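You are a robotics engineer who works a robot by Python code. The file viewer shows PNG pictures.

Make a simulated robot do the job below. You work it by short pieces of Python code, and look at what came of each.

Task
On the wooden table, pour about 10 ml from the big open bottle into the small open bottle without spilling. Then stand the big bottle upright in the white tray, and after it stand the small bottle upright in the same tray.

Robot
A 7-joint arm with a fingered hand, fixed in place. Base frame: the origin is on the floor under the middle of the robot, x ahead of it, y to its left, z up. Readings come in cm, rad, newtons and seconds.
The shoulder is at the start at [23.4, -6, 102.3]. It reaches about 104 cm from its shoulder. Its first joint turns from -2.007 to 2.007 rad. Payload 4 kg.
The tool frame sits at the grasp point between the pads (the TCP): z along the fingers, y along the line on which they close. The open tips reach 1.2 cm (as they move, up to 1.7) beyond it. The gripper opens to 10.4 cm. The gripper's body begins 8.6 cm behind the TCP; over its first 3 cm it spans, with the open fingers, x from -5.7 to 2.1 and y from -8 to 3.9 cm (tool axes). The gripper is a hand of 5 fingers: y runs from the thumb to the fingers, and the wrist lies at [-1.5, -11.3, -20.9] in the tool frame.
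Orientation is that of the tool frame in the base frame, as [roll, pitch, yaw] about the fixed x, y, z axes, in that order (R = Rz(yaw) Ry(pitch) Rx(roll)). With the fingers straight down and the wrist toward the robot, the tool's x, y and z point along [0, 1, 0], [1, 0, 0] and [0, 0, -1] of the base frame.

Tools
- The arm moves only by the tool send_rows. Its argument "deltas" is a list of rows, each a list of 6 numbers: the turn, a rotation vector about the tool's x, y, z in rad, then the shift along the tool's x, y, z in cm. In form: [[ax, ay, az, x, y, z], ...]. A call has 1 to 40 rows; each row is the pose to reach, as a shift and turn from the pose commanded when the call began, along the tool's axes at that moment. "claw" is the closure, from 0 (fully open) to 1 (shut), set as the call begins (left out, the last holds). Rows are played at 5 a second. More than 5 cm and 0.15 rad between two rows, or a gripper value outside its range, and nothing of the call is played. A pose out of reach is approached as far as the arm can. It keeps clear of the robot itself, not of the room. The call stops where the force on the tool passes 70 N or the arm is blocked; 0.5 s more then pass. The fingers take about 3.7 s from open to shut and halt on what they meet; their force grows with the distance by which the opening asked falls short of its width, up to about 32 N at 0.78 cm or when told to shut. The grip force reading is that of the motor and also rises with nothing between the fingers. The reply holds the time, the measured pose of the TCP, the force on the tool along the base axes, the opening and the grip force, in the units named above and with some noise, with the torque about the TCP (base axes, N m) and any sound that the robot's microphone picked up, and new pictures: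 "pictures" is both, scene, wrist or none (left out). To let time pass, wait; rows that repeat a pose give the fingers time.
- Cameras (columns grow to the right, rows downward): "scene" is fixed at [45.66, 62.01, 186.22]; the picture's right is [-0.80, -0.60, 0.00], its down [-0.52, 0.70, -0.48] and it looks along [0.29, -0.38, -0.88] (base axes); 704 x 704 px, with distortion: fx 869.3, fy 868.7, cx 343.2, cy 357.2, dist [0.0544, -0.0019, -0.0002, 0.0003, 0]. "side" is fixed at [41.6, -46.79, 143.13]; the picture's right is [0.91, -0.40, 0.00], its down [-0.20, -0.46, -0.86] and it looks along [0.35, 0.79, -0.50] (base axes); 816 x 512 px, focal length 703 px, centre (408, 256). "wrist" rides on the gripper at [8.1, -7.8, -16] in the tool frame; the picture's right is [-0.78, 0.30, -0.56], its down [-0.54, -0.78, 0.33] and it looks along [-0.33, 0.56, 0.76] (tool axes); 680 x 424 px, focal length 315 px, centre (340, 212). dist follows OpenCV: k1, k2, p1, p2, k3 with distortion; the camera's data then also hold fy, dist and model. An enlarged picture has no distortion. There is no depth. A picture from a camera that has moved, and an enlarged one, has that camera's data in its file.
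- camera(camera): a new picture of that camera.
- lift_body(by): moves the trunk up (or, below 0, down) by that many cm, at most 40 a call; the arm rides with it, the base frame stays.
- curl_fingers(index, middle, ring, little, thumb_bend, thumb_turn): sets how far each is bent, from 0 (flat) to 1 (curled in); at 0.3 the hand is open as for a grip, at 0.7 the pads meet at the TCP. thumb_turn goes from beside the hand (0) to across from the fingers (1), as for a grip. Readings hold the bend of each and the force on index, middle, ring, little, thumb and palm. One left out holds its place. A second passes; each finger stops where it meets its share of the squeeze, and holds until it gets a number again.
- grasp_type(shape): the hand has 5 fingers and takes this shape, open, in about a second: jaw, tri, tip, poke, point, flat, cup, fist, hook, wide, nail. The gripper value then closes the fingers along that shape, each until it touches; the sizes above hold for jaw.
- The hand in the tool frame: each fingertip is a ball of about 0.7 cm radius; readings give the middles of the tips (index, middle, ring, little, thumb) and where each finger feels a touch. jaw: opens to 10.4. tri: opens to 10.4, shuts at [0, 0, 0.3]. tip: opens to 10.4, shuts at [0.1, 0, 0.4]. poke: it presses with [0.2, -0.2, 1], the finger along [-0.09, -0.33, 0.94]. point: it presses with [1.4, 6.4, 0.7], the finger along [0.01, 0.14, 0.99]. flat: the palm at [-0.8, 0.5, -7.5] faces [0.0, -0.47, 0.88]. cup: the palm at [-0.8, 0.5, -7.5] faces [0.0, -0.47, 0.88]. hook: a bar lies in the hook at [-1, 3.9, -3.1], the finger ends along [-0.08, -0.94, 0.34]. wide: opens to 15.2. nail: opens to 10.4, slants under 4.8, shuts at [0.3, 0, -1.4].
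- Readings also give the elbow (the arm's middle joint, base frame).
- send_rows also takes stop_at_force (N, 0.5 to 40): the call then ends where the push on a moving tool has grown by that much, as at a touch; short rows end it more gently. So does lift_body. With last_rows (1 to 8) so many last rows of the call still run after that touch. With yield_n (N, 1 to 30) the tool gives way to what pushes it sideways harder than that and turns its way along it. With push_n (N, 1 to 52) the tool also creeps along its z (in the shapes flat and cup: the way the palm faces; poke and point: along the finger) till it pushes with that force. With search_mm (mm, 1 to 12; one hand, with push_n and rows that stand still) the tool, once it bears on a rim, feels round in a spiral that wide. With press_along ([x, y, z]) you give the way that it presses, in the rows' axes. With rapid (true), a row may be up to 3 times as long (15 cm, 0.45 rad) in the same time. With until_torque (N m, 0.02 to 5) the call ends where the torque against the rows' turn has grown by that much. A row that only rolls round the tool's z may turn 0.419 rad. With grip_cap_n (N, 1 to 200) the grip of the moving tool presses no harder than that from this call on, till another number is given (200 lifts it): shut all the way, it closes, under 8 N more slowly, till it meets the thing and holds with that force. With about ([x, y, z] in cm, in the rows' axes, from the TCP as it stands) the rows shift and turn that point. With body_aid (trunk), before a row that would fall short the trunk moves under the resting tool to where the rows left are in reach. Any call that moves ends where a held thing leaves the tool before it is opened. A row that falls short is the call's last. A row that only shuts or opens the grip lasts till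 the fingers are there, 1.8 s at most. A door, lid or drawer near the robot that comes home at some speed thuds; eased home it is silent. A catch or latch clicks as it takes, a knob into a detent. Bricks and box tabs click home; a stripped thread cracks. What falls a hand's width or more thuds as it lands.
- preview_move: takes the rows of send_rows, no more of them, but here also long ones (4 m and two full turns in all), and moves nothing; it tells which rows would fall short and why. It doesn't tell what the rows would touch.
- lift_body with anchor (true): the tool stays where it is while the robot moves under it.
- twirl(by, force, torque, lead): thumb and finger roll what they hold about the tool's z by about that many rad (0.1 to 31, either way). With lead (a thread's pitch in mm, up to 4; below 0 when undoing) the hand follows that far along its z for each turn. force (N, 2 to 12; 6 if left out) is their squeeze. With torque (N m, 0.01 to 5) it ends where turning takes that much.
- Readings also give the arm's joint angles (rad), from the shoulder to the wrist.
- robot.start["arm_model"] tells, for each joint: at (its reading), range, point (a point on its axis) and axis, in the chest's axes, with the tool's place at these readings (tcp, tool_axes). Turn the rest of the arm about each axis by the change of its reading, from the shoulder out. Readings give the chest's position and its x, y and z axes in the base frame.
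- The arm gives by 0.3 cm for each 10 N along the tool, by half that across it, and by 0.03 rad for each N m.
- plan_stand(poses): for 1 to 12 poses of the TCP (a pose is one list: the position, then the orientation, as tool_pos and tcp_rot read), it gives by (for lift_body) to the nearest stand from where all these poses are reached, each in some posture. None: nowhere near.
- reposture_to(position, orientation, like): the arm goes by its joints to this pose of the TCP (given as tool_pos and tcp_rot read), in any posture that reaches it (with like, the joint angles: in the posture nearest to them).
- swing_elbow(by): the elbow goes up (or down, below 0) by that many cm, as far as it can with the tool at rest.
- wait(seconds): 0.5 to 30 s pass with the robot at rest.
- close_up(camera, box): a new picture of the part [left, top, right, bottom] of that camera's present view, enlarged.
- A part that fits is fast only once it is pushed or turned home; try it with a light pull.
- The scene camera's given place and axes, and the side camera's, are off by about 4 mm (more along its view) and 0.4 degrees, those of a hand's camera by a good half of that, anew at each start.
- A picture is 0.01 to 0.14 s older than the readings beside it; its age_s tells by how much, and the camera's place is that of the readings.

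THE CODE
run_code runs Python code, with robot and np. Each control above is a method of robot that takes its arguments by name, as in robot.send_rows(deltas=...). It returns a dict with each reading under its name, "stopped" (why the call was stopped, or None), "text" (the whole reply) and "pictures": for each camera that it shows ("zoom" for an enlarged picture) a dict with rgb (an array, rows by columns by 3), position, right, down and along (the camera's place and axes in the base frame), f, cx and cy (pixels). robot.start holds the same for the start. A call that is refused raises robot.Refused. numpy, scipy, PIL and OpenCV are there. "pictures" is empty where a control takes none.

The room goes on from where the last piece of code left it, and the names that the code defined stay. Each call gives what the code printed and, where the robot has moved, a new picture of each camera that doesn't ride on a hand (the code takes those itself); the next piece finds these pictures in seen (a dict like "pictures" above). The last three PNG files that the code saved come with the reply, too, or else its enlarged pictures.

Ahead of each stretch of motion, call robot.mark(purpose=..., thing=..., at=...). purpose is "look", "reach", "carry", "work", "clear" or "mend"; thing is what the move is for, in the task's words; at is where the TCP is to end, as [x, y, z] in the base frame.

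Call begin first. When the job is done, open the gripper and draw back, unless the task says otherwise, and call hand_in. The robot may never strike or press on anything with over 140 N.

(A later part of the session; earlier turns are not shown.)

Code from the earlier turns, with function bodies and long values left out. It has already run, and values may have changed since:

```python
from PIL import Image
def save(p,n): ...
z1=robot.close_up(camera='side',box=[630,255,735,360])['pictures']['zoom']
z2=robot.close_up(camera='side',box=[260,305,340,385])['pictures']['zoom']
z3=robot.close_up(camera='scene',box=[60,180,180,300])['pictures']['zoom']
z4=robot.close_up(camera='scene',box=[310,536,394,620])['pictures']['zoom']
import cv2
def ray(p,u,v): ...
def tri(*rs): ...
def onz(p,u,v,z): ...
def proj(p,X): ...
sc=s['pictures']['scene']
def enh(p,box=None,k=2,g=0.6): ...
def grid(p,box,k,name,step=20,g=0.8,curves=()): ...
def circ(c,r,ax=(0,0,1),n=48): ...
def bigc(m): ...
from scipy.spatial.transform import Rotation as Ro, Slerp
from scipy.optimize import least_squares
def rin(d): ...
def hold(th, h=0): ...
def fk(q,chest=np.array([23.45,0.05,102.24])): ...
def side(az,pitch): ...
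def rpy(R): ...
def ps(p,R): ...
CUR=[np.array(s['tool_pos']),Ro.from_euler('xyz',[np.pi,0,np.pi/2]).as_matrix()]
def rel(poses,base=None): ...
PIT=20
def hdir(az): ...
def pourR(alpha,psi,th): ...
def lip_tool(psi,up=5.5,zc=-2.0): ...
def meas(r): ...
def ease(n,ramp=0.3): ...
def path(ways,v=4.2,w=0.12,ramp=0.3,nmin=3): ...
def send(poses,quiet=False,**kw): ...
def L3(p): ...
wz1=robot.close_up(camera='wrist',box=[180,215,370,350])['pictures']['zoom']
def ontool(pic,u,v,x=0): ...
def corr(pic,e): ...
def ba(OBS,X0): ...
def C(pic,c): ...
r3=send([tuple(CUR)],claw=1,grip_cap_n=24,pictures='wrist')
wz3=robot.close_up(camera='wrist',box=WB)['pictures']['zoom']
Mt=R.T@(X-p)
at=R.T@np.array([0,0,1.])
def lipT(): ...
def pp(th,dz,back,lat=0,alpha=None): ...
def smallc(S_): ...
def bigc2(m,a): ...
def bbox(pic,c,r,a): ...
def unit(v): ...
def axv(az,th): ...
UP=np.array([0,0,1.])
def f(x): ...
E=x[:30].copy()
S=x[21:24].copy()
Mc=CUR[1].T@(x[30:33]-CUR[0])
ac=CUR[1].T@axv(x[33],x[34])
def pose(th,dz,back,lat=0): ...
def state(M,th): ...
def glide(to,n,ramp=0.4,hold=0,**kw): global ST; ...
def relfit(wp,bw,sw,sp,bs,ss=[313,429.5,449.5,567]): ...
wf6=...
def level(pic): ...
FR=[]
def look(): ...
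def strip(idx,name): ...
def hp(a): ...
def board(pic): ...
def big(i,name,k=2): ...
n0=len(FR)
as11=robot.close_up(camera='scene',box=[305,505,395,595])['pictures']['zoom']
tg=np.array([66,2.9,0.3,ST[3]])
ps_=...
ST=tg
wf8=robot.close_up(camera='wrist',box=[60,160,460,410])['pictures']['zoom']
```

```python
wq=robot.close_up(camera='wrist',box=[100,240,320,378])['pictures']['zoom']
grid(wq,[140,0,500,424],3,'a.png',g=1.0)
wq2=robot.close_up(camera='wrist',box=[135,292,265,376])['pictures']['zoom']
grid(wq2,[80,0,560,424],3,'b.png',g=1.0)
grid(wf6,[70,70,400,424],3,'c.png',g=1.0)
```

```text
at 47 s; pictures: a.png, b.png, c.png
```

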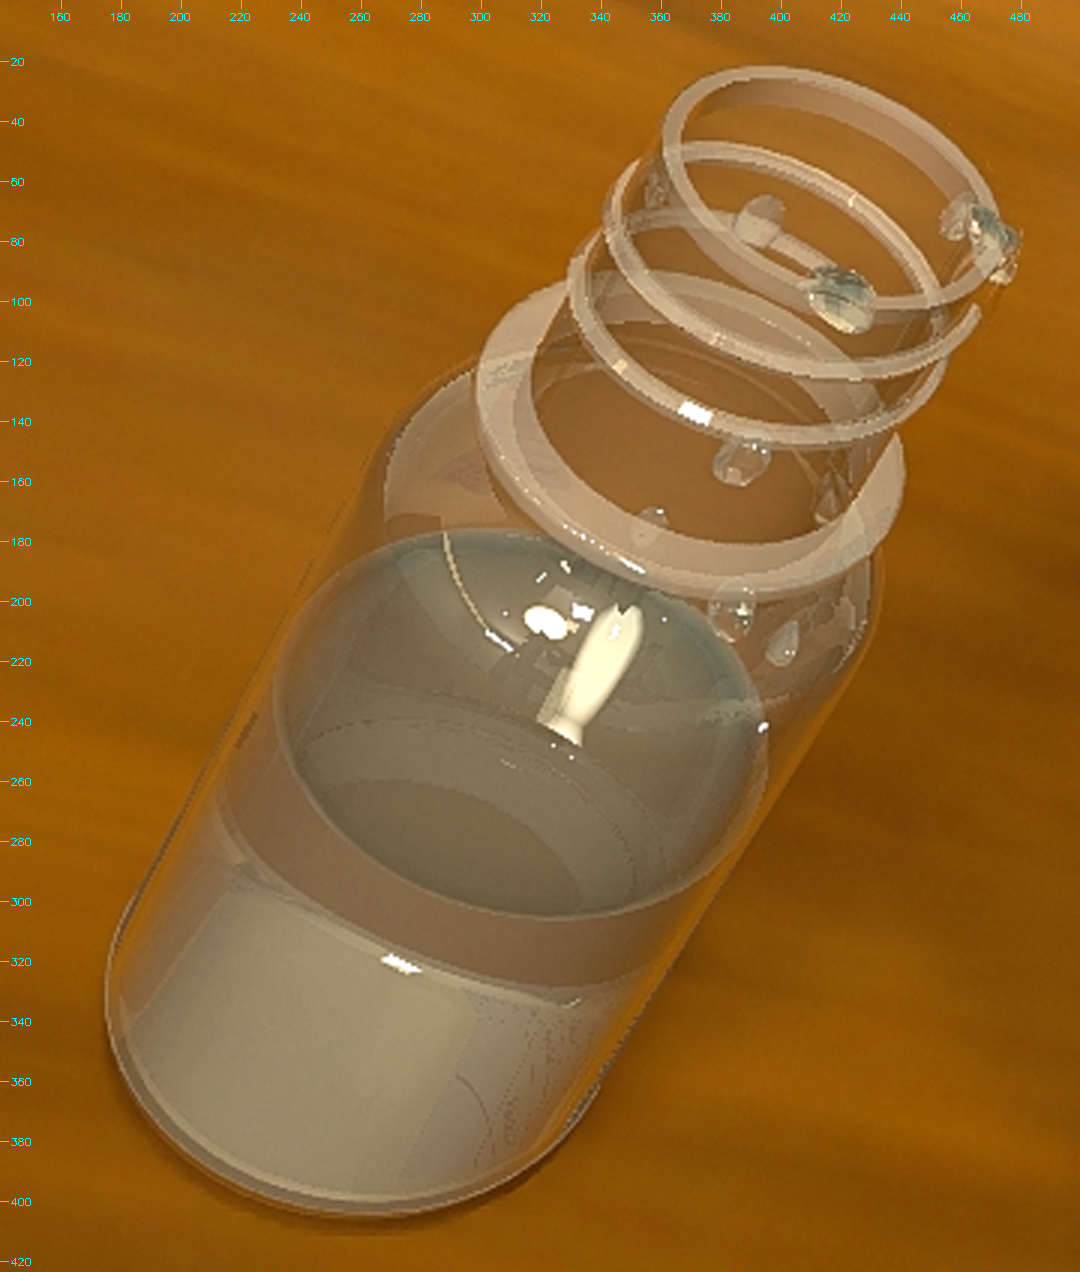

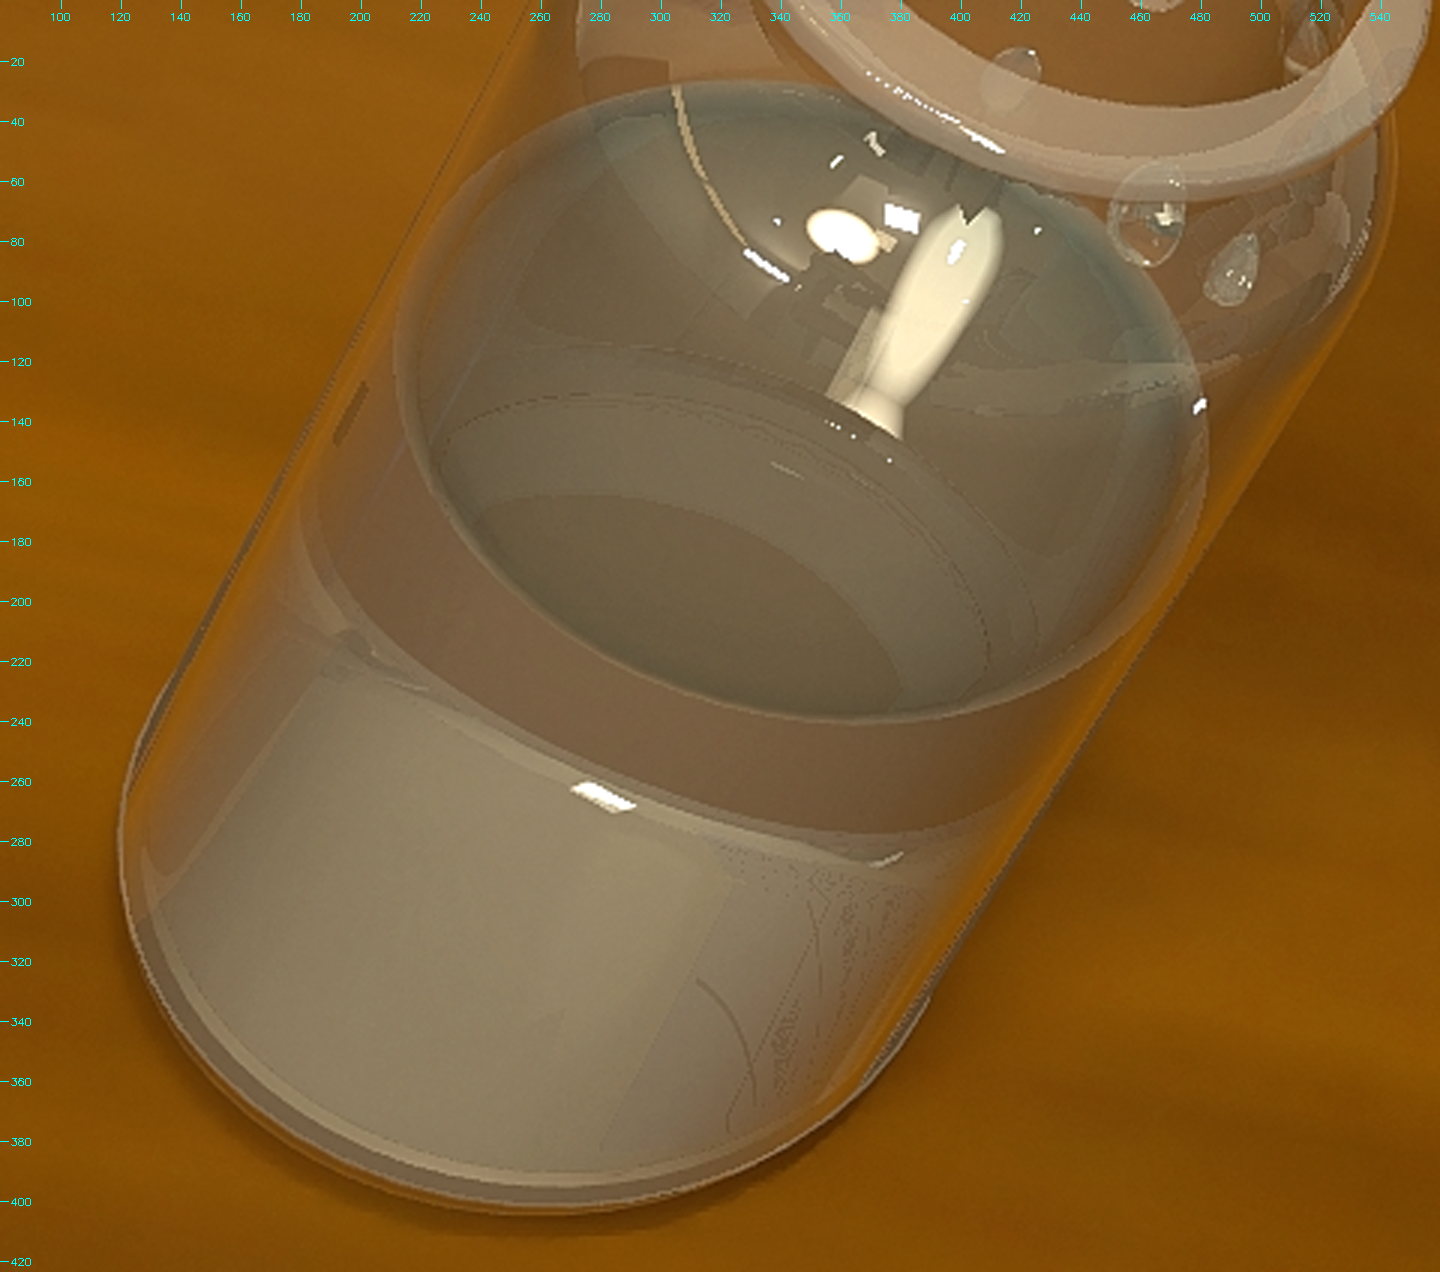

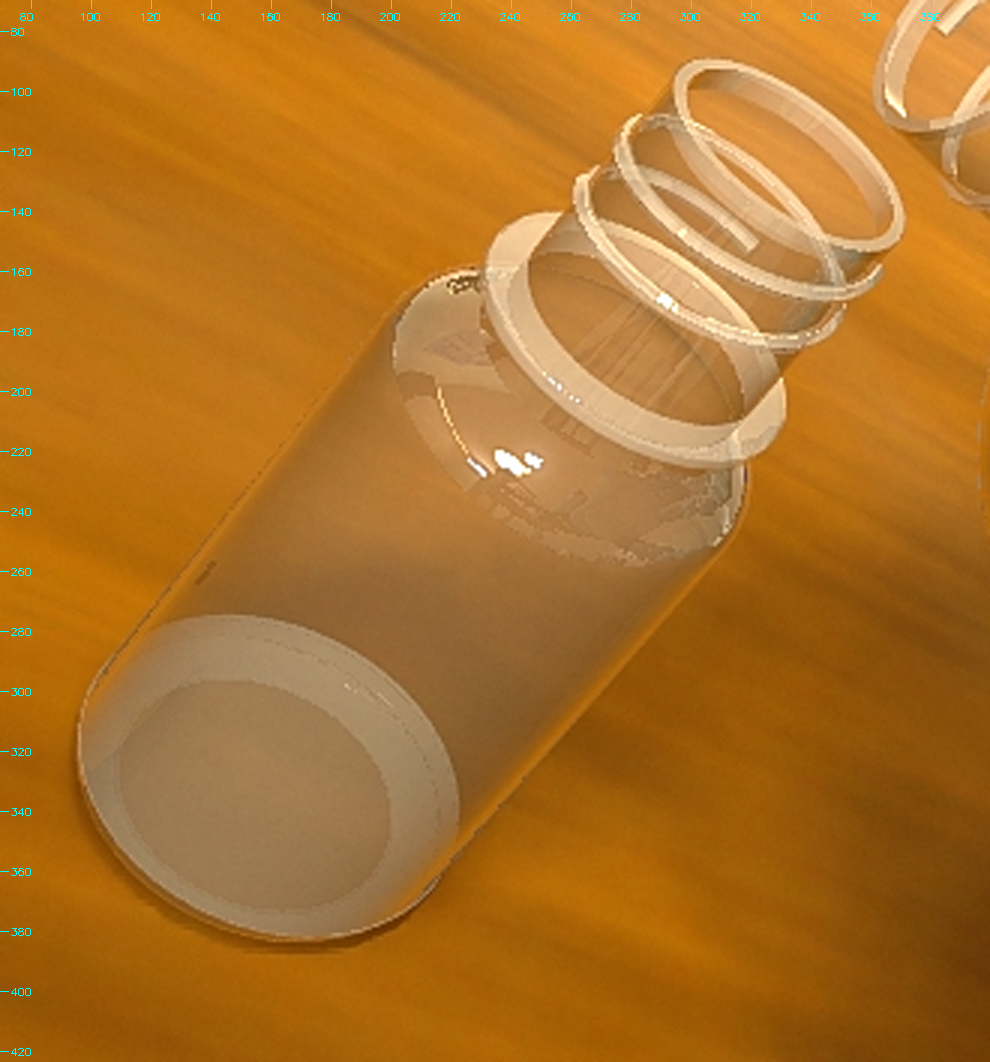

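```python
Q=C(wq,'wrist');Q2=C(wq2,'wrist')
def f(y):
    S_=y[:3]
    return np.r_[(bbox(Q,S_,.921,UP)-[360,473.5,21.3,103])[[0,1,2,3]]*[1,.3,1,1],
      bbox(Q,S_-y[3]*UP,y[4],UP)-[230.5,395.5,175,305.7],(bbox(Q2,S_-y[3]*UP,y[4],UP)-[210.5,482.5,26,241])/1.5,
      (bbox(Q2,S_-y[5]*UP,y[6],UP)-[126.5,0,0,394.5])[[0,3]]/1.5,(bbox(Q2,S_-y[7]*UP,y[8],UP)-[118.3,0,0,402.3])[[0,3]]/1.5,(y[6]-y[4])/.05,(y[8]-1.443)/.02,(S_-S)/.3]
o=least_squares(f,np.r_[S,4,1.35,6.3,1.35,6.42,1.44]);y=o.x;print(y,o.fun)
print('depth at edge',y[5]-y[3],'vol',np.pi*y[4]**2*(y[5]-y[3]))
Q6=C(wf6,'wrist')
def f(y):
    S_=y[:3]
    return np.r_[bbox(Q6,S_,.921,UP)-[294,371.3,88.8,153.3],bbox(Q6,S_-y[3]*UP,y[4],UP)-[109,200,296,373],bbox(Q6,S_-y[5]*UP,y[6],UP)-[95.3,222.7,274,382.7],(S_-S)/.3]
o=least_squares(f,np.r_[S,6.4,1,6.4,1.4]);print(o.x,o.fun)
print(Q2['position']-S)
```

```text
[61.523 39.538 79.272  4.048  1.374  6.419  1.377  6.446  1.444] [-0.394 -0.07   0.089 -0.339 -0.03   0.432  0.477  0.389  0.052 -0.056 -0.146 -0.424  0.03   0.016  0.065  0.035  0.058  0.051 -0.365  0.21  -0.315]
depth at edge 2.371352099635609 vol 14.060837018276692
[61.557 39.401 79.326  6.736  1.033  6.471  1.451] [-0.6   -0.528 -0.208 -0.735  0.328  0.381  0.312  0.275 -0.019  0.598  0.594 -0.109 -0.252 -0.249 -0.134]
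[-11.395  -6.849   9.171]
at 47 s; pictures: none, as the robot has not moved
```

```python
ZT=72.62;HB=86.43-ZT
atc=unit(ac*0.6+at*0.4)
def upR(az,a_t=None,pit=PIT):
    R=side(az,pit);a=R@(atc if a_t is None else a_t);v=np.cross(a,UP)
    return Ro.from_rotvec(v/np.linalg.norm(v)*np.arcsin(np.linalg.norm(v))).as_matrix()@R
def bigpose(xy,zb,az):
    R=upR(az);return (np.r_[xy,zb+HB]-R@Mc,R)
B2=np.array([77,39.])
Rm=Ro.from_rotvec(UP*np.radians(-8)).as_matrix()@pose(33,0,0)[1]
ways=[pose(53,5.8,2.2),(np.array([72.5,37.3,82.3]),Rm),bigpose(B2,ZT+1.5,75)]
pth=path(ways,v=2.5,w=0.1,ramp=0.25)
print(len(pth),robot.preview_move(deltas=rel(pth))['text'])
ok=True
for p_,R_ in pth:
    a=R_@atc;m=p_+R_@Mc;bot=circ(m-(HB-.2)*a,3.1,a);body=np.vstack([circ(m-d*a,3.1,a) for d in (3,6,9,13.5)])
    lo=bot[:,2].min()-ZT;ds=np.linalg.norm(body-S,axis=1).min();ok&=lo>1.3 and ds>2
    print(L3(p_),round(lo,1),round(ds,1),round(np.degrees(np.arccos(min(1,a[2])))))
assert ok
robot.mark(purpose='carry',thing='big open bottle, back upright',at=L3(pth[-1][0]))
r9=send(pth)
```

```text
16 every row is in reach
fingertips at the last pose, as now bent (base frame): [[79.8, 41.0, 82.2], [80.0, 40.5, 80.6], [80.5, 39.3, 79.2], [80.3, 37.6, 78.1], [74.9, 42.0, 81.6]]
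[67.2, 36.8, 79.2] 2.3 2.3 66
[67.3, 36.5, 79.6] 2.4 2.5 63
[67.5, 36.2, 80.2] 2.6 3.2 58
[68.0, 36.1, 80.8] 2.8 4.1 53
[68.9, 36.2, 81.4] 2.9 5.2 48
[70.2, 36.6, 81.9] 3.0 6.5 43
[71.6, 37.0, 82.2] 3.0 7.9 37
[72.7, 37.4, 82.3] 2.8 9.0 32
[73.7, 37.8, 82.3] 2.6 9.8 27
[74.6, 38.4, 82.3] 2.5 10.4 22
[75.4, 38.9, 82.2] 2.3 11.0 17
[76.2, 39.5, 82.1] 2.1 11.5 12
[76.9, 40.2, 81.9] 2.0 11.9 7
[77.4, 40.7, 81.7] 1.8 12.1 3
[77.6, 41.1, 81.5] 1.7 12.2 1
[77.7, 41.1, 81.5] 1.7 12.3 0
clock: 51.0
tool_pos: [77.71, 41.06, 81.85]
tcp_rot: [3.099, -1.212, 1.348]
force: [-0.1, 0.1, -2.4]
ft_torque: [0.05, -0.03, 0.0]
grip_width: 3.75
grasp_force: 24.3
shape: jaw
bend: [0.6, 0.57, 0.53, 0.52, 0.52, 1.0]
finger forces: [19.0, 6.3, 2.7, 1.0, 28.6, 0.0]
fingertips: [[0.57, 2.02, 0.26], [-0.97, 2.38, 0.42], [-2.73, 2.96, 0.08], [-4.32, 3.3, -1.16], [0.13, -3.03, 0.17]]
touch: [[0.72, 2.67, -1.83], [-1.08, 1.94, 0.09], [-2.78, 2.5, -0.04], [-4.25, 2.78, -1.16], [0.04, -3.32, -2.38]]
joint angles: [-0.056, 1.187, 0.784, 1.976, 0.024, -1.114, 0.586]
elbow: [63.72, -0.8, 115.57]
joints allow a turn about the tool's z of: [3.84, -4.887]
trunk travel left (down, up): [-55.8, 35.2]
chest position: [23.5, 0.05, 102.39]
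chest axes: [[1.0, 0.0, -0.0012], [0.0, 1.0, -0.0003], [0.0012, 0.0003, 1.0]]
err [-0.002 -0.089  0.359] [-0.073  0.137 -0.056]
at 51 s; pictures: scene, side
```

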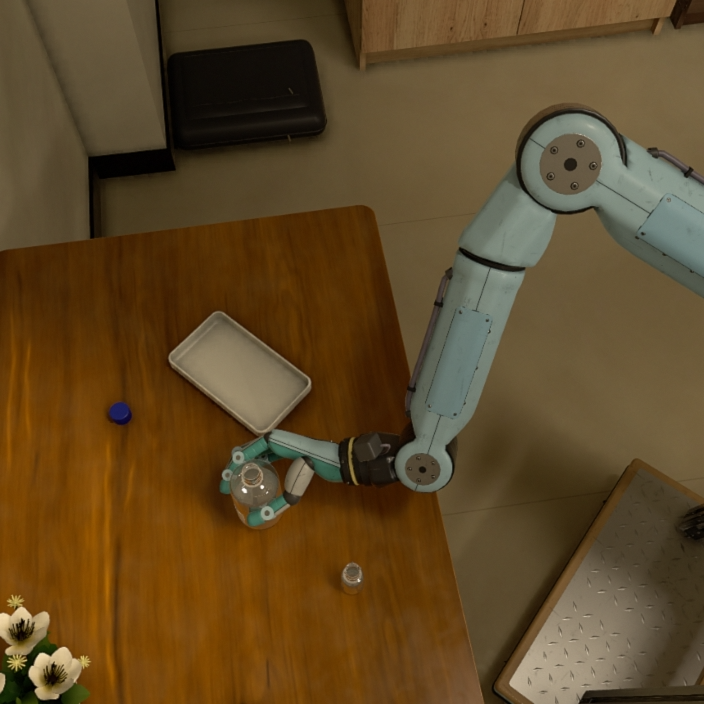

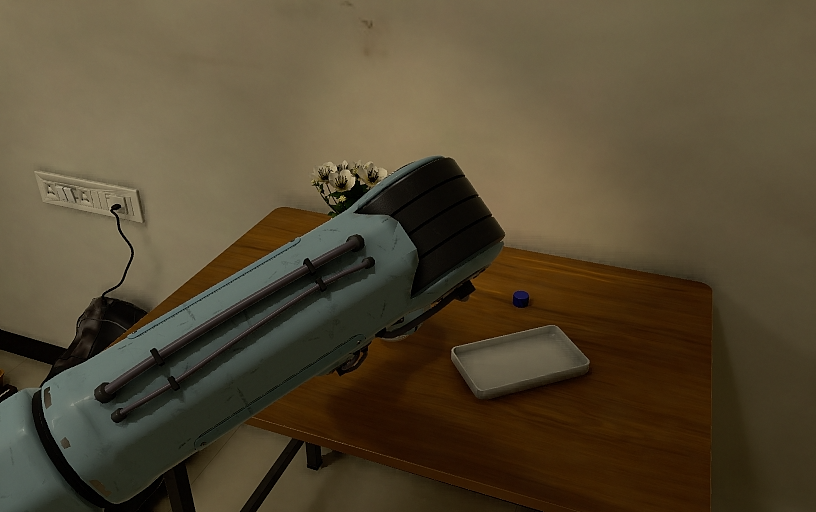

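```python
wb9=robot.close_up(camera='wrist',box=[230,175,460,319])['pictures']['zoom']
grid(wb9,[90,10,560,424],3,'a.png',g=.9)
sb9=robot.close_up(camera='side',box=[260,305,340,385])['pictures']['zoom'];grid(sb9,[310,100,500,420],3,'b.png',g=.9)
uv=proj(sc,np.r_[B2,82])[0];ab9=robot.close_up(camera='scene',box=[int(uv[0]-55),int(uv[1]-55),int(uv[0]+55),int(uv[1]+55)])['pictures']['zoom'];grid(ab9,[100,100,600,600],2,'c.png')
```

```text
at 51 s; pictures: a.png, b.png, c.png
```

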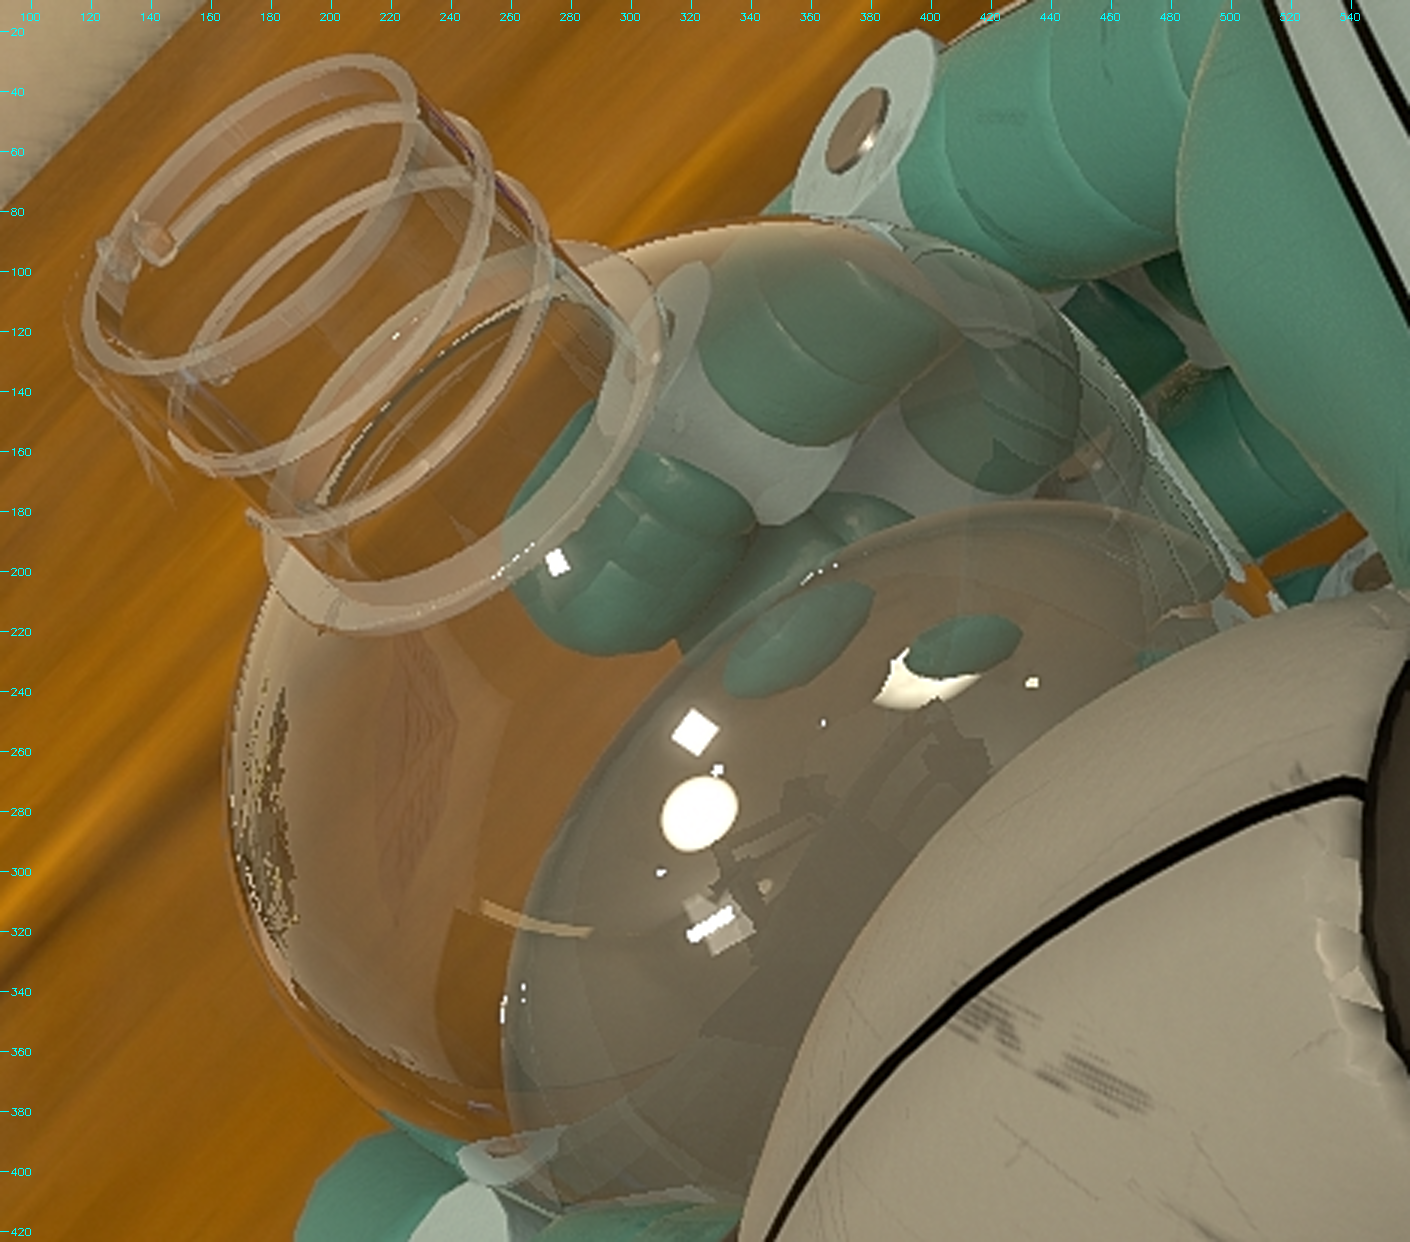

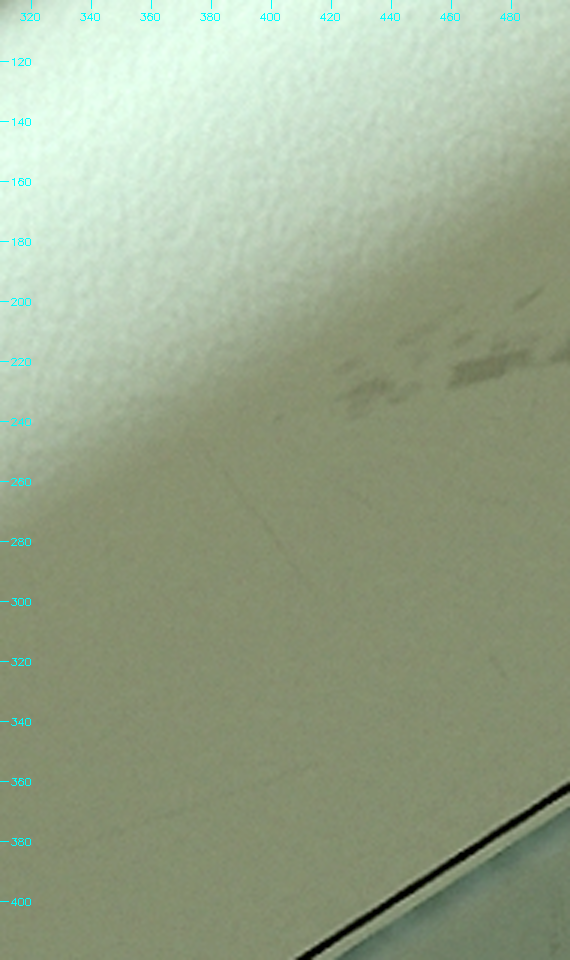

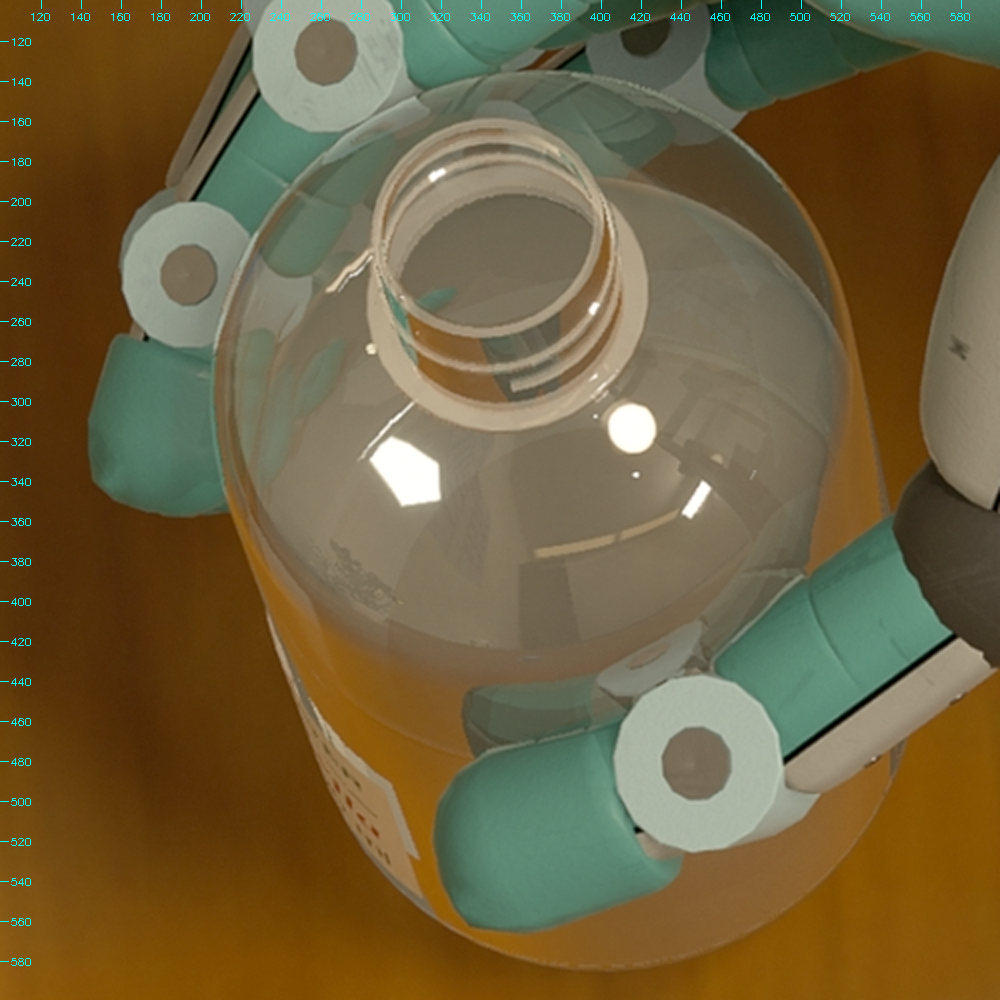

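```python
def reproj(src,dst):
    U,V=np.meshgrid(np.arange(680),np.arange(424))
    return cv2.remap(np.asarray(src['rgb']).astype('uint8'),((U-dst['cx'])/dst['f']*src['f']+src['cx']).astype('float32'),((V-dst['cy'])/dst['f']*src['f']+src['cy']).astype('float32'),cv2.INTER_CUBIC)
bef=dict(wz3);bef.update(rgb=reproj(wz3,wb9),f=wb9['f'],cx=wb9['cx'],cy=wb9['cy'])
grid(bef,[90,10,560,424],3,'a.png',g=.9)
```

```text
at 51 s; pictures: a.png
```

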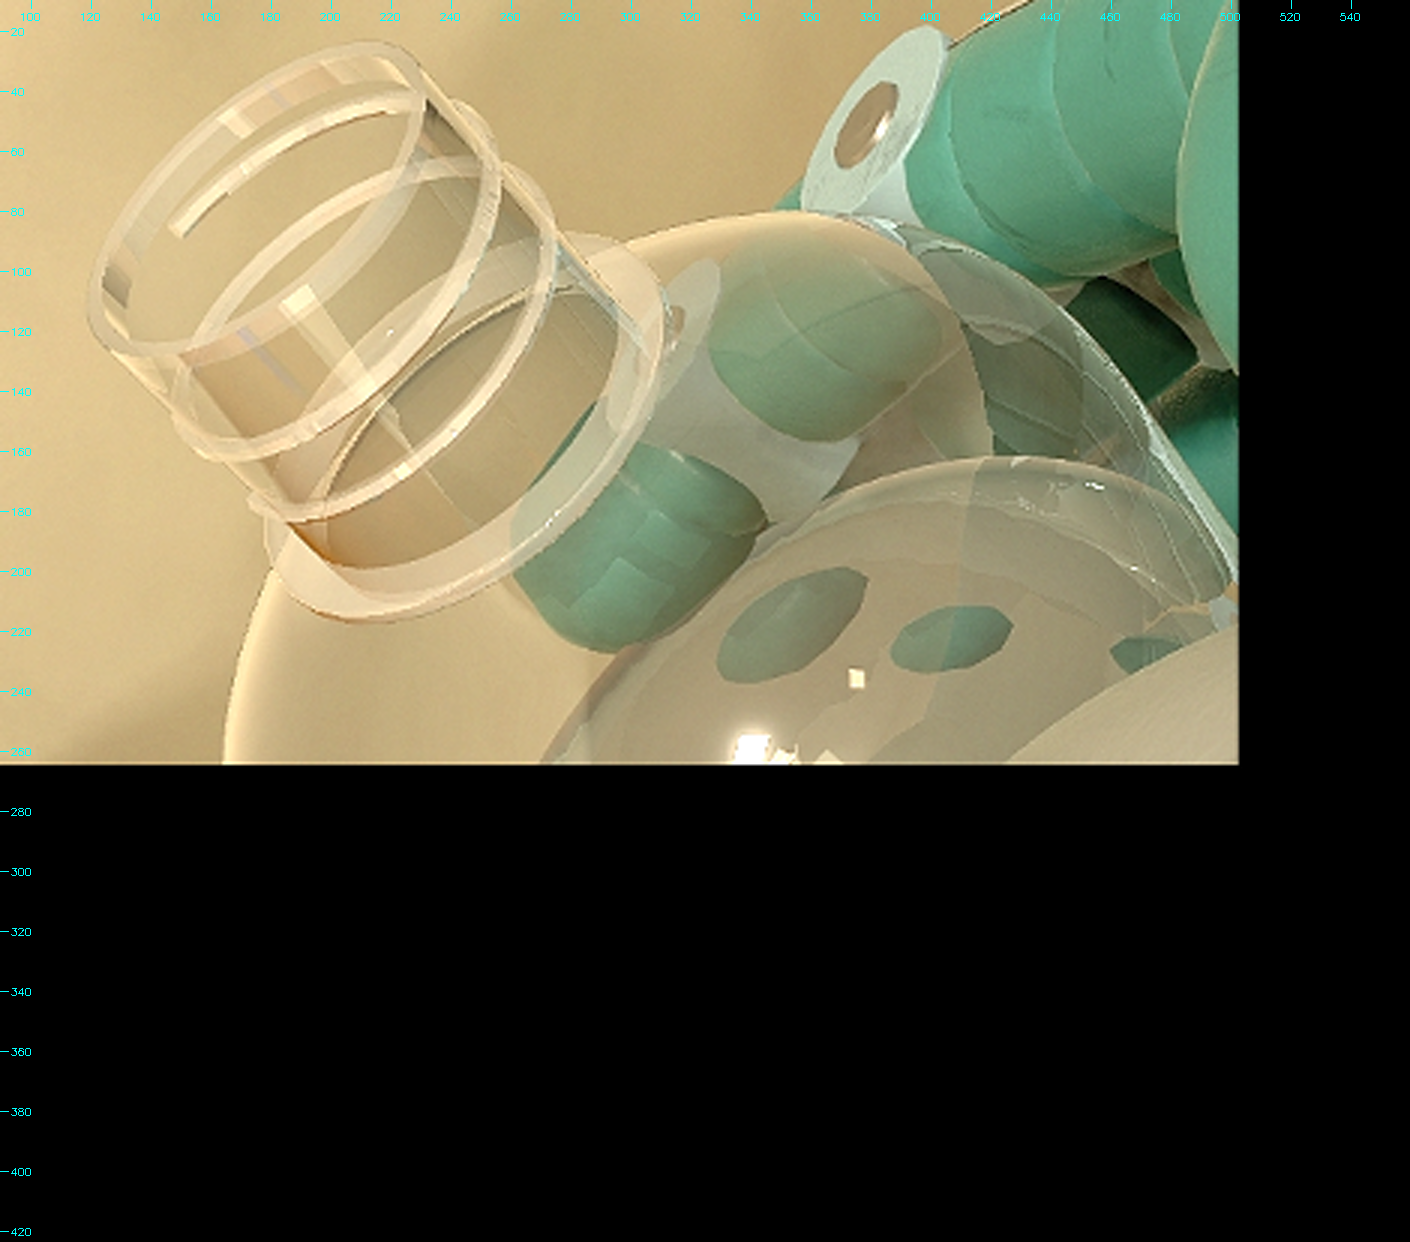

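```python
def lev(pic,mb,rb,edge,M0,a):
    q=C(pic,'wrist')
    def f(y): return np.r_[bbox(q,y,1.098,a)-mb,(bbox(q,y-1.875*a,1.36,a)-rb)*.6]
    o=least_squares(f,M0);M=o.x;out=[]
    for u,v in edge:
        og,d=ray(q,u,v);w=og-M;wp=w-(w@a)*a;dp=d-(d@a)*a;A_=dp@dp;B_=wp@dp;D=B_*B_-A_*(wp@wp-3.05**2)
        if D<0: out.append(np.nan);continue
        X=og+d*(-B_+np.sqrt(D))/A_;out.append(M[2]-X[2])
    print(M,o.fun,np.array(out));return M
p3,R3=meas(r3);p9,R9=meas(r9)
for aa in (at,atc):
    lev(bef,[118.5,231.3,23,128],[177.5,312.5,86,217.3],[(270,263),(294,233),(340,195),(364,176),(390,166),(434,161),(460,165)],p3+R3@Mt,R3@aa)
    lev(wb9,[117.3,229,27,134.3],[177.5,311.5,89.5,221.3],[(270,296),(290,261),(316,230),(350,204),(394,181.5),(436,176),(470,180.5)],p9+R9@Mt,R9@aa)
```

```text
[119.505  19.94   86.412] [ 0.073 -0.552 -0.899  2.474  1.099 -0.188 -1.36  -1.645] [6.307 6.407 6.522 6.408 6.423 6.488 6.526]
[77.079 39.115 88.233] [-0.296  0.323 -0.22   1.166  0.268 -0.32  -0.715 -1.046] [6.708 6.746 6.76  6.804 6.775 6.841 6.86 ]
[119.502  19.933  86.415] [-0.204  0.196 -0.591  1.596  0.338 -0.32  -0.472 -1.415] [6.323 6.403 6.49  6.36  6.358 6.379 6.367]
[77.081 39.108 88.235] [-0.562  1.068  0.099  0.283 -0.494 -0.463  0.174 -0.825] [6.74  6.754 6.746 6.767 6.707 6.73  6.676]
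at 51 s; pictures: none, as the robot has not moved
```

```python
from scipy.ndimage import map_coordinates, gaussian_filter
def chan(pic):
    a=np.asarray(pic['rgb']).astype(float);return gaussian_filter(a[...,2],0.6)
def edges(pic,q,c,r,a,n=120,w=3.0,minv=1.5):
    uv=proj(q,circ(c,r,a,n));t=np.roll(uv,-1,0)-np.roll(uv,1,0);t/=np.linalg.norm(t,axis=1)[:,None];nn=np.c_[t[:,1],-t[:,0]];nn*=np.sign(((uv-uv.mean(0))*nn).sum(1))[:,None]
    im=chan(pic);ss=np.arange(-w,w+.01,.1);out=[]
    for p_,n_,t_ in zip(uv,nn,t):
        if not(6<p_[0]<im.shape[1]-6 and 6<p_[1]<im.shape[0]-6): continue
        pr=np.mean([map_coordinates(im,(p_+k*t_+ss[:,None]*n_)[:,::-1].T,order=3,prefilter=False) for k in(-1.5,0,1.5)],0)
        gr=-np.gradient(pr,ss);i=gr.argmax()
        if 2<i<len(ss)-3 and gr[i]>minv: out.append(p_+ss[i]*n_)
    return np.array(out)
def dcirc(q,pts,c,r,a):
    uv=proj(q,circ(c,r,a,360));t=np.roll(uv,-1,0)-np.roll(uv,1,0);t/=np.linalg.norm(t,axis=1)[:,None]
    j=((pts[:,None]-uv[None])**2).sum(2).argmin(1);d=pts-uv[j];return d[:,0]*t[j,1]-d[:,1]*t[j,0]
def showpts(pic,sets,box,k):
    a=enh(pic,box,k,.9).copy()
    for pts in sets:
        for u,v in pts: cv2.circle(a,(int((u-box[0]+.5)*k),int((v-box[1]+.5)*k)),1,(255,0,0),-1)
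    return a
ims=[]
for nm,pic,c,uv,box in (('side',z1,'side',(462,75),[300,40,560,320]),('scene',z3,'scene',(263,167),[170,120,470,440]),('wrist',wz1,'wrist',(139.5,69.5),[90,20,430,330])):
    q=C(pic,c);og,d=ray(q,*uv);M=og+d*((E[18:21]-og)@d);y=np.r_[M,1.098,6.36,3.04]
    for w in (6,4,2.5,2):
        e1=edges(pic,q,y[:3],y[3],UP,w=min(w,3),minv=.7);e2=edges(pic,q,y[:3]-y[4]*UP,y[5],UP,w=w,minv=1.0)
        o=least_squares(lambda y:np.r_[dcirc(q,e1,y[:3],y[3],UP),dcirc(q,e2,y[:3]-y[4]*UP,y[5],UP),(y[:3]-M)@d*100],y,loss='cauchy',f_scale=.4);y=o.x
    print(nm,y,len(e1),len(e2),np.median(np.abs(o.fun)));im=showpts(pic,[e1,e2],box,2);ims.append(np.pad(im,((0,640-im.shape[0]),(0,0),(0,0))))
Image.fromarray(np.hstack(ims)).save('a.png')
wb9=robot.close_up(camera='wrist',box=[230,175,460,319])['pictures']['zoom']
qw=C(wb9,'wrist');qs=C(ab9,'scene');a9=R9@atc
M,_=tri(ray(qw,173,80.5),ray(qs,346,213));y=np.r_[M,1.098,M-6.76*a9,3.04,0,0,0]
def sh(q,o_): q=dict(q);q['position']=q['position']+o_;return q
mb=lambda y:np.r_[bbox(sh(qw,y[8:]),y[:3],y[3],a9)-[117.3,229,27,134.3],bbox(qs,y[:3],y[3],a9)-[289.5,402.5,158.5,268.5]]
man=np.array([(257.5,350),(270,296),(290,261),(316,230),(350,204),(394,181.5),(436,176),(470,180.5),(498,196)]);mans=np.array([(420,192),(460,208),(500,243),(520,282)])
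y=least_squares(lambda y:np.r_[mb(y),dcirc(sh(qw,y[8:]),man,y[4:7],y[7],UP),dcirc(qs,mans,y[4:7],y[7],UP),y[8:]/.1],y).x;print('hand-picked',y,y[2]-y[6])
for w in (3,2.5,2):
    qq=sh(qw,y[8:]);es=[edges(wb9,qq,y[:3],y[3],a9,w=w),edges(ab9,qs,y[:3],y[3],a9,w=w),edges(wb9,qq,y[4:7],y[7],UP,w=w,minv=1),edges(ab9,qs,y[4:7],y[7],UP,w=w,minv=1)]
    o=least_squares(lambda y:np.r_[dcirc(sh(qw,y[8:]),es[0],y[:3],y[3],a9),dcirc(qs,es[1],y[:3],y[3],a9),dcirc(sh(qw,y[8:]),es[2],y[4:7],y[7],UP),dcirc(sh(qw,y[8:]),man,y[4:7],y[7],UP),dcirc(qs,es[3],y[4:7],y[7],UP),y[8:]/.1],y,loss='cauchy',f_scale=.5);y=o.x
print('after',y,y[2]-y[6],[len(e) for e in es],np.median(np.abs(o.fun)));Y9=y.copy()
Image.fromarray(np.hstack([showpts(wb9,[es[0],es[2]],[100,10,520,420],2),showpts(ab9,[es[1],es[3]],[180,120,560,530],2)])).save('b.png')
```

```text
side [119.638  20.168  86.443   1.078   6.283   3.068] 107 108 0.16715254048112976
scene [119.67   20.148  86.454   1.081   6.285   3.053] 106 73 0.10372851155100124
wrist [119.649  20.19   86.472   1.088   6.346   3.11 ] 100 75 0.29070841959906746
hand-picked [76.968 39.06  88.324  1.07  77.039 39.067 81.605  3.02   0.046  0.064 -0.011] 6.718743515380922
after [77.004 39.093 88.303  1.08  76.973 39.051 81.639  3.04   0.034  0.06  -0.003] 6.663725829249188 [116, 115, 57, 51] 0.1224215400441846
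at 51 s; pictures: a.png, b.png
```

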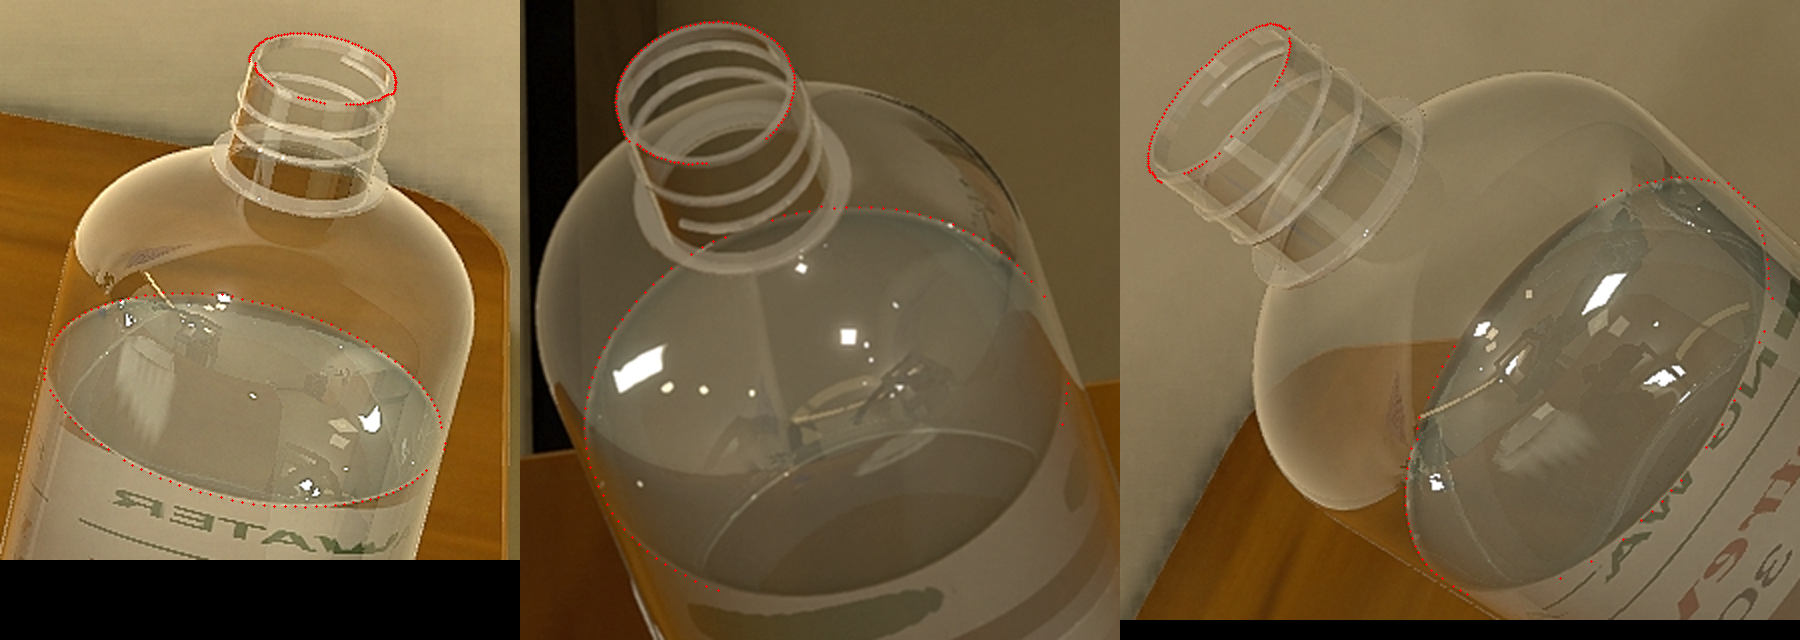

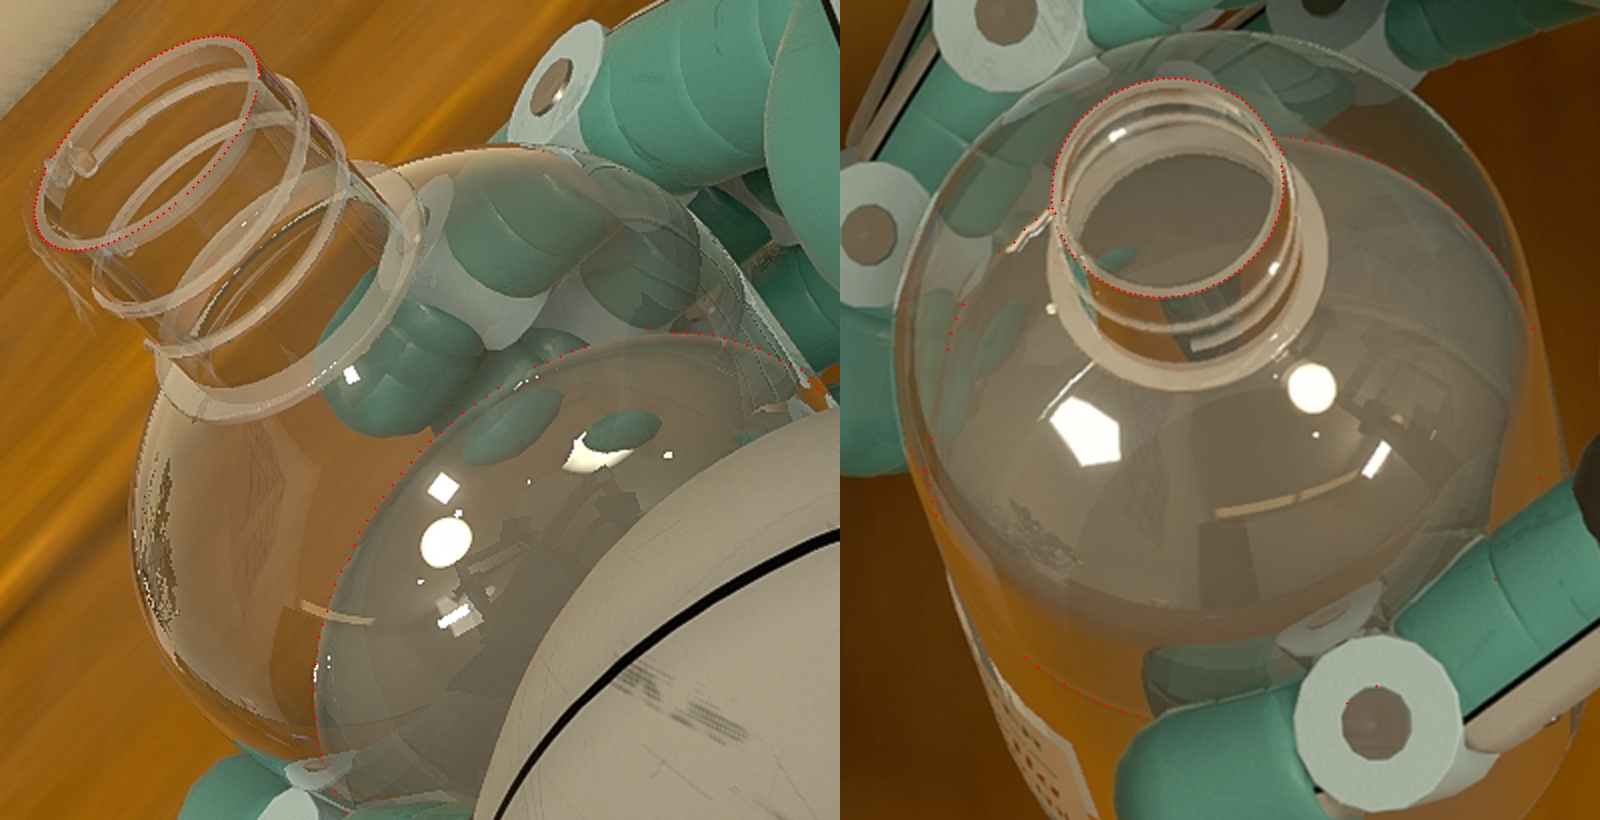

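```python
# scale of the small bottle from the fixed cameras
for nm,pic,c,uv in (('side',z2,'side',(392.5,144)),('scene',z4,'scene',(356,286))):
    q=C(pic,c);og,d=ray(q,*uv);M=og+d*((S-og)@d);y=np.r_[M,.92]
    for w in (3,2,2):
        e1=edges(pic,q,y[:3],y[3],UP,w=w);y=least_squares(lambda y:np.r_[dcirc(q,e1,y[:3],y[3],UP),(y[:3]-M)@d*100],y,loss='cauchy',f_scale=.4).x
    print(nm,y)
RS=y[3]
y=np.r_[61.523,39.538,79.272,4.048,1.374,6.419]
for w in (3,2,2):
    e1=edges(wq,Q,y[:3],RS,UP,w=w);e2=edges(wq2,Q2,y[:3]-y[3]*UP,y[4],UP,w=w,minv=.8);e3=edges(wq2,Q2,y[:3]-y[5]*UP,y[4],UP,w=w,minv=1);e3=e3[e3[:,1]>300]
    y=least_squares(lambda y:np.r_[dcirc(Q,e1,y[:3],RS,UP),dcirc(Q2,e2,y[:3]-y[3]*UP,y[4],UP),dcirc(Q2,e3,y[:3]-y[5]*UP,y[4],UP)],y,loss='cauchy',f_scale=.4).x
print(y,'edge depth',y[5]-y[3],'ml without meniscus',np.pi*y[4]**2*(y[5]-y[3]));YS=y.copy()
def refr(d,n,eta):
    c=-(d@n);k=1-eta**2*(1-c*c);return eta*d+(eta*c-np.sqrt(max(k,1e-4)))*n
def trace(u,v,m,lc,dep):
    og,d=ray(Q2,u,v);og=og-YS[:3];z=-YS[3]-m
    for i in range(25):
        X=og+d*(z-og[2])/d[2];r=min(np.hypot(*X[:2]),YS[4]);z=.5*z+.5*(-YS[3]-m+m*np.exp((r-YS[4])/lc))
    n=unit(np.r_[-m/lc*np.exp((r-YS[4])/lc)*X[:2]/np.hypot(*X[:2]),1]);d=refr(d,n,1/1.333);X=X+d*(-YS[5]-X[2])/d[2]
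    d=refr(d,UP,1.333);X=X+d*(-dep-X[2])/d[2];return np.hypot(*X[:2])
disc=[(240,171.7),(253.3,166),(276.7,164.7),(306.7,169),(340,184),(363.3,201.7),(376.7,220),(381.7,233.3)]
dot=[(230,145.7),(243.3,137),(273.3,131.7),(306.7,133),(356.7,151),(386.7,173.3),(405,198.3),(409.3,216.7),(406.7,228.3)]
k=YS[5]/6.419
o=least_squares(lambda y:np.r_[[trace(u-.5,v-.5,y[0],y[1],y[4])-1.033*k for u,v in disc],[trace(u-.5,v-.5,y[0],y[1],y[3])-y[2] for u,v in dot],(y[4]-6.736*k)*.2,(y[3]-6.55*k)*.05],[.15,.2,1.3,6.55*k,6.736*k],loss='soft_l1',f_scale=.01)
print(o.x,o.fun);m,lc=o.x[:2];rr_=np.linspace(0,YS[4],400)
print('volume',np.trapezoid(2*np.pi*rr_*(YS[5]-YS[3]-m+m*np.exp((rr_-YS[4])/lc)),rr_))
```

```text
side [61.615 39.496 79.388  0.918]
scene [61.638 39.485 79.365  0.92 ]
[61.54  39.544 79.262  4.062  1.378  6.44 ] edge depth 2.3776549688133057 ml without meniscus 14.183460387426758
[0.09  0.147 1.281 6.467 6.737] [-0.006  0.004  0.006  0.005 -0.01  -0.    -0.01   0.015  0.003  0.008 -0.001  0.002 -0.008  0.001  0.006 -0.008 -0.004 -0.004 -0.005]
volume 13.749553786313616
at 51 s; pictures: none, as the robot has not moved
```

```python
robot.mark(purpose='mend',thing='stand the big open bottle on the table, to pour the excess back',at=L3(CUR[0]-[0,0,1.9]))
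ps_=[(CUR[0]-[0,0,d],CUR[1]) for d in (0.3,0.75,1.15,1.45,1.7,1.88,2.03,2.16,2.28,2.4)]
r10=send(ps_,stop_at_force=3)
```

```text
STOPPED stopped in row 8: the force on the tool changed by as much as was asked; the commanded pose now lies on the row's line, as far along as the tool got
clock: 53.0
tool_pos: [77.63, 40.84, 80.06]
tcp_rot: [3.104, -1.212, 1.341]
force: [-0.1, 0.1, -1.6]
ft_torque: [0.06, 0.0, 0.06]
grip_width: 3.76
grasp_force: 23.5
shape: jaw
bend: [0.6, 0.57, 0.53, 0.52, 0.52, 1.0]
finger forces: [19.2, 6.4, 2.7, 0.8, 28.8, 0.1]
fingertips: [[0.57, 2.02, 0.26], [-0.97, 2.38, 0.42], [-2.73, 2.96, 0.08], [-4.32, 3.3, -1.16], [0.13, -3.03, 0.17]]
touch: [[0.65, 2.78, -1.76], [-1.08, 1.94, 0.11], [-2.69, 2.53, -0.12], [-4.21, 2.73, -1.09], [-0.03, -3.32, -2.34]]
joint angles: [-0.056, 1.229, 0.78, 1.962, -0.002, -1.127, 0.578]
elbow: [64.25, -0.9, 113.68]
joints allow a turn about the tool's z of: [3.665, -6.109]
trunk travel left (down, up): [-55.7, 35.3]
chest position: [23.52, 0.06, 102.28]
chest axes: [[1.0, 0.0, -0.0012], [0.0, 1.0, -0.0003], [0.0012, 0.0003, 1.0]]
stopped in row 8: the force on the tool changed by as much as was asked; the commanded pose now lies on the row's line, as far along as the tool got
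err [0. 0. 0.] [0. 0. 0.]
at 53 s; pictures: scene, side
```

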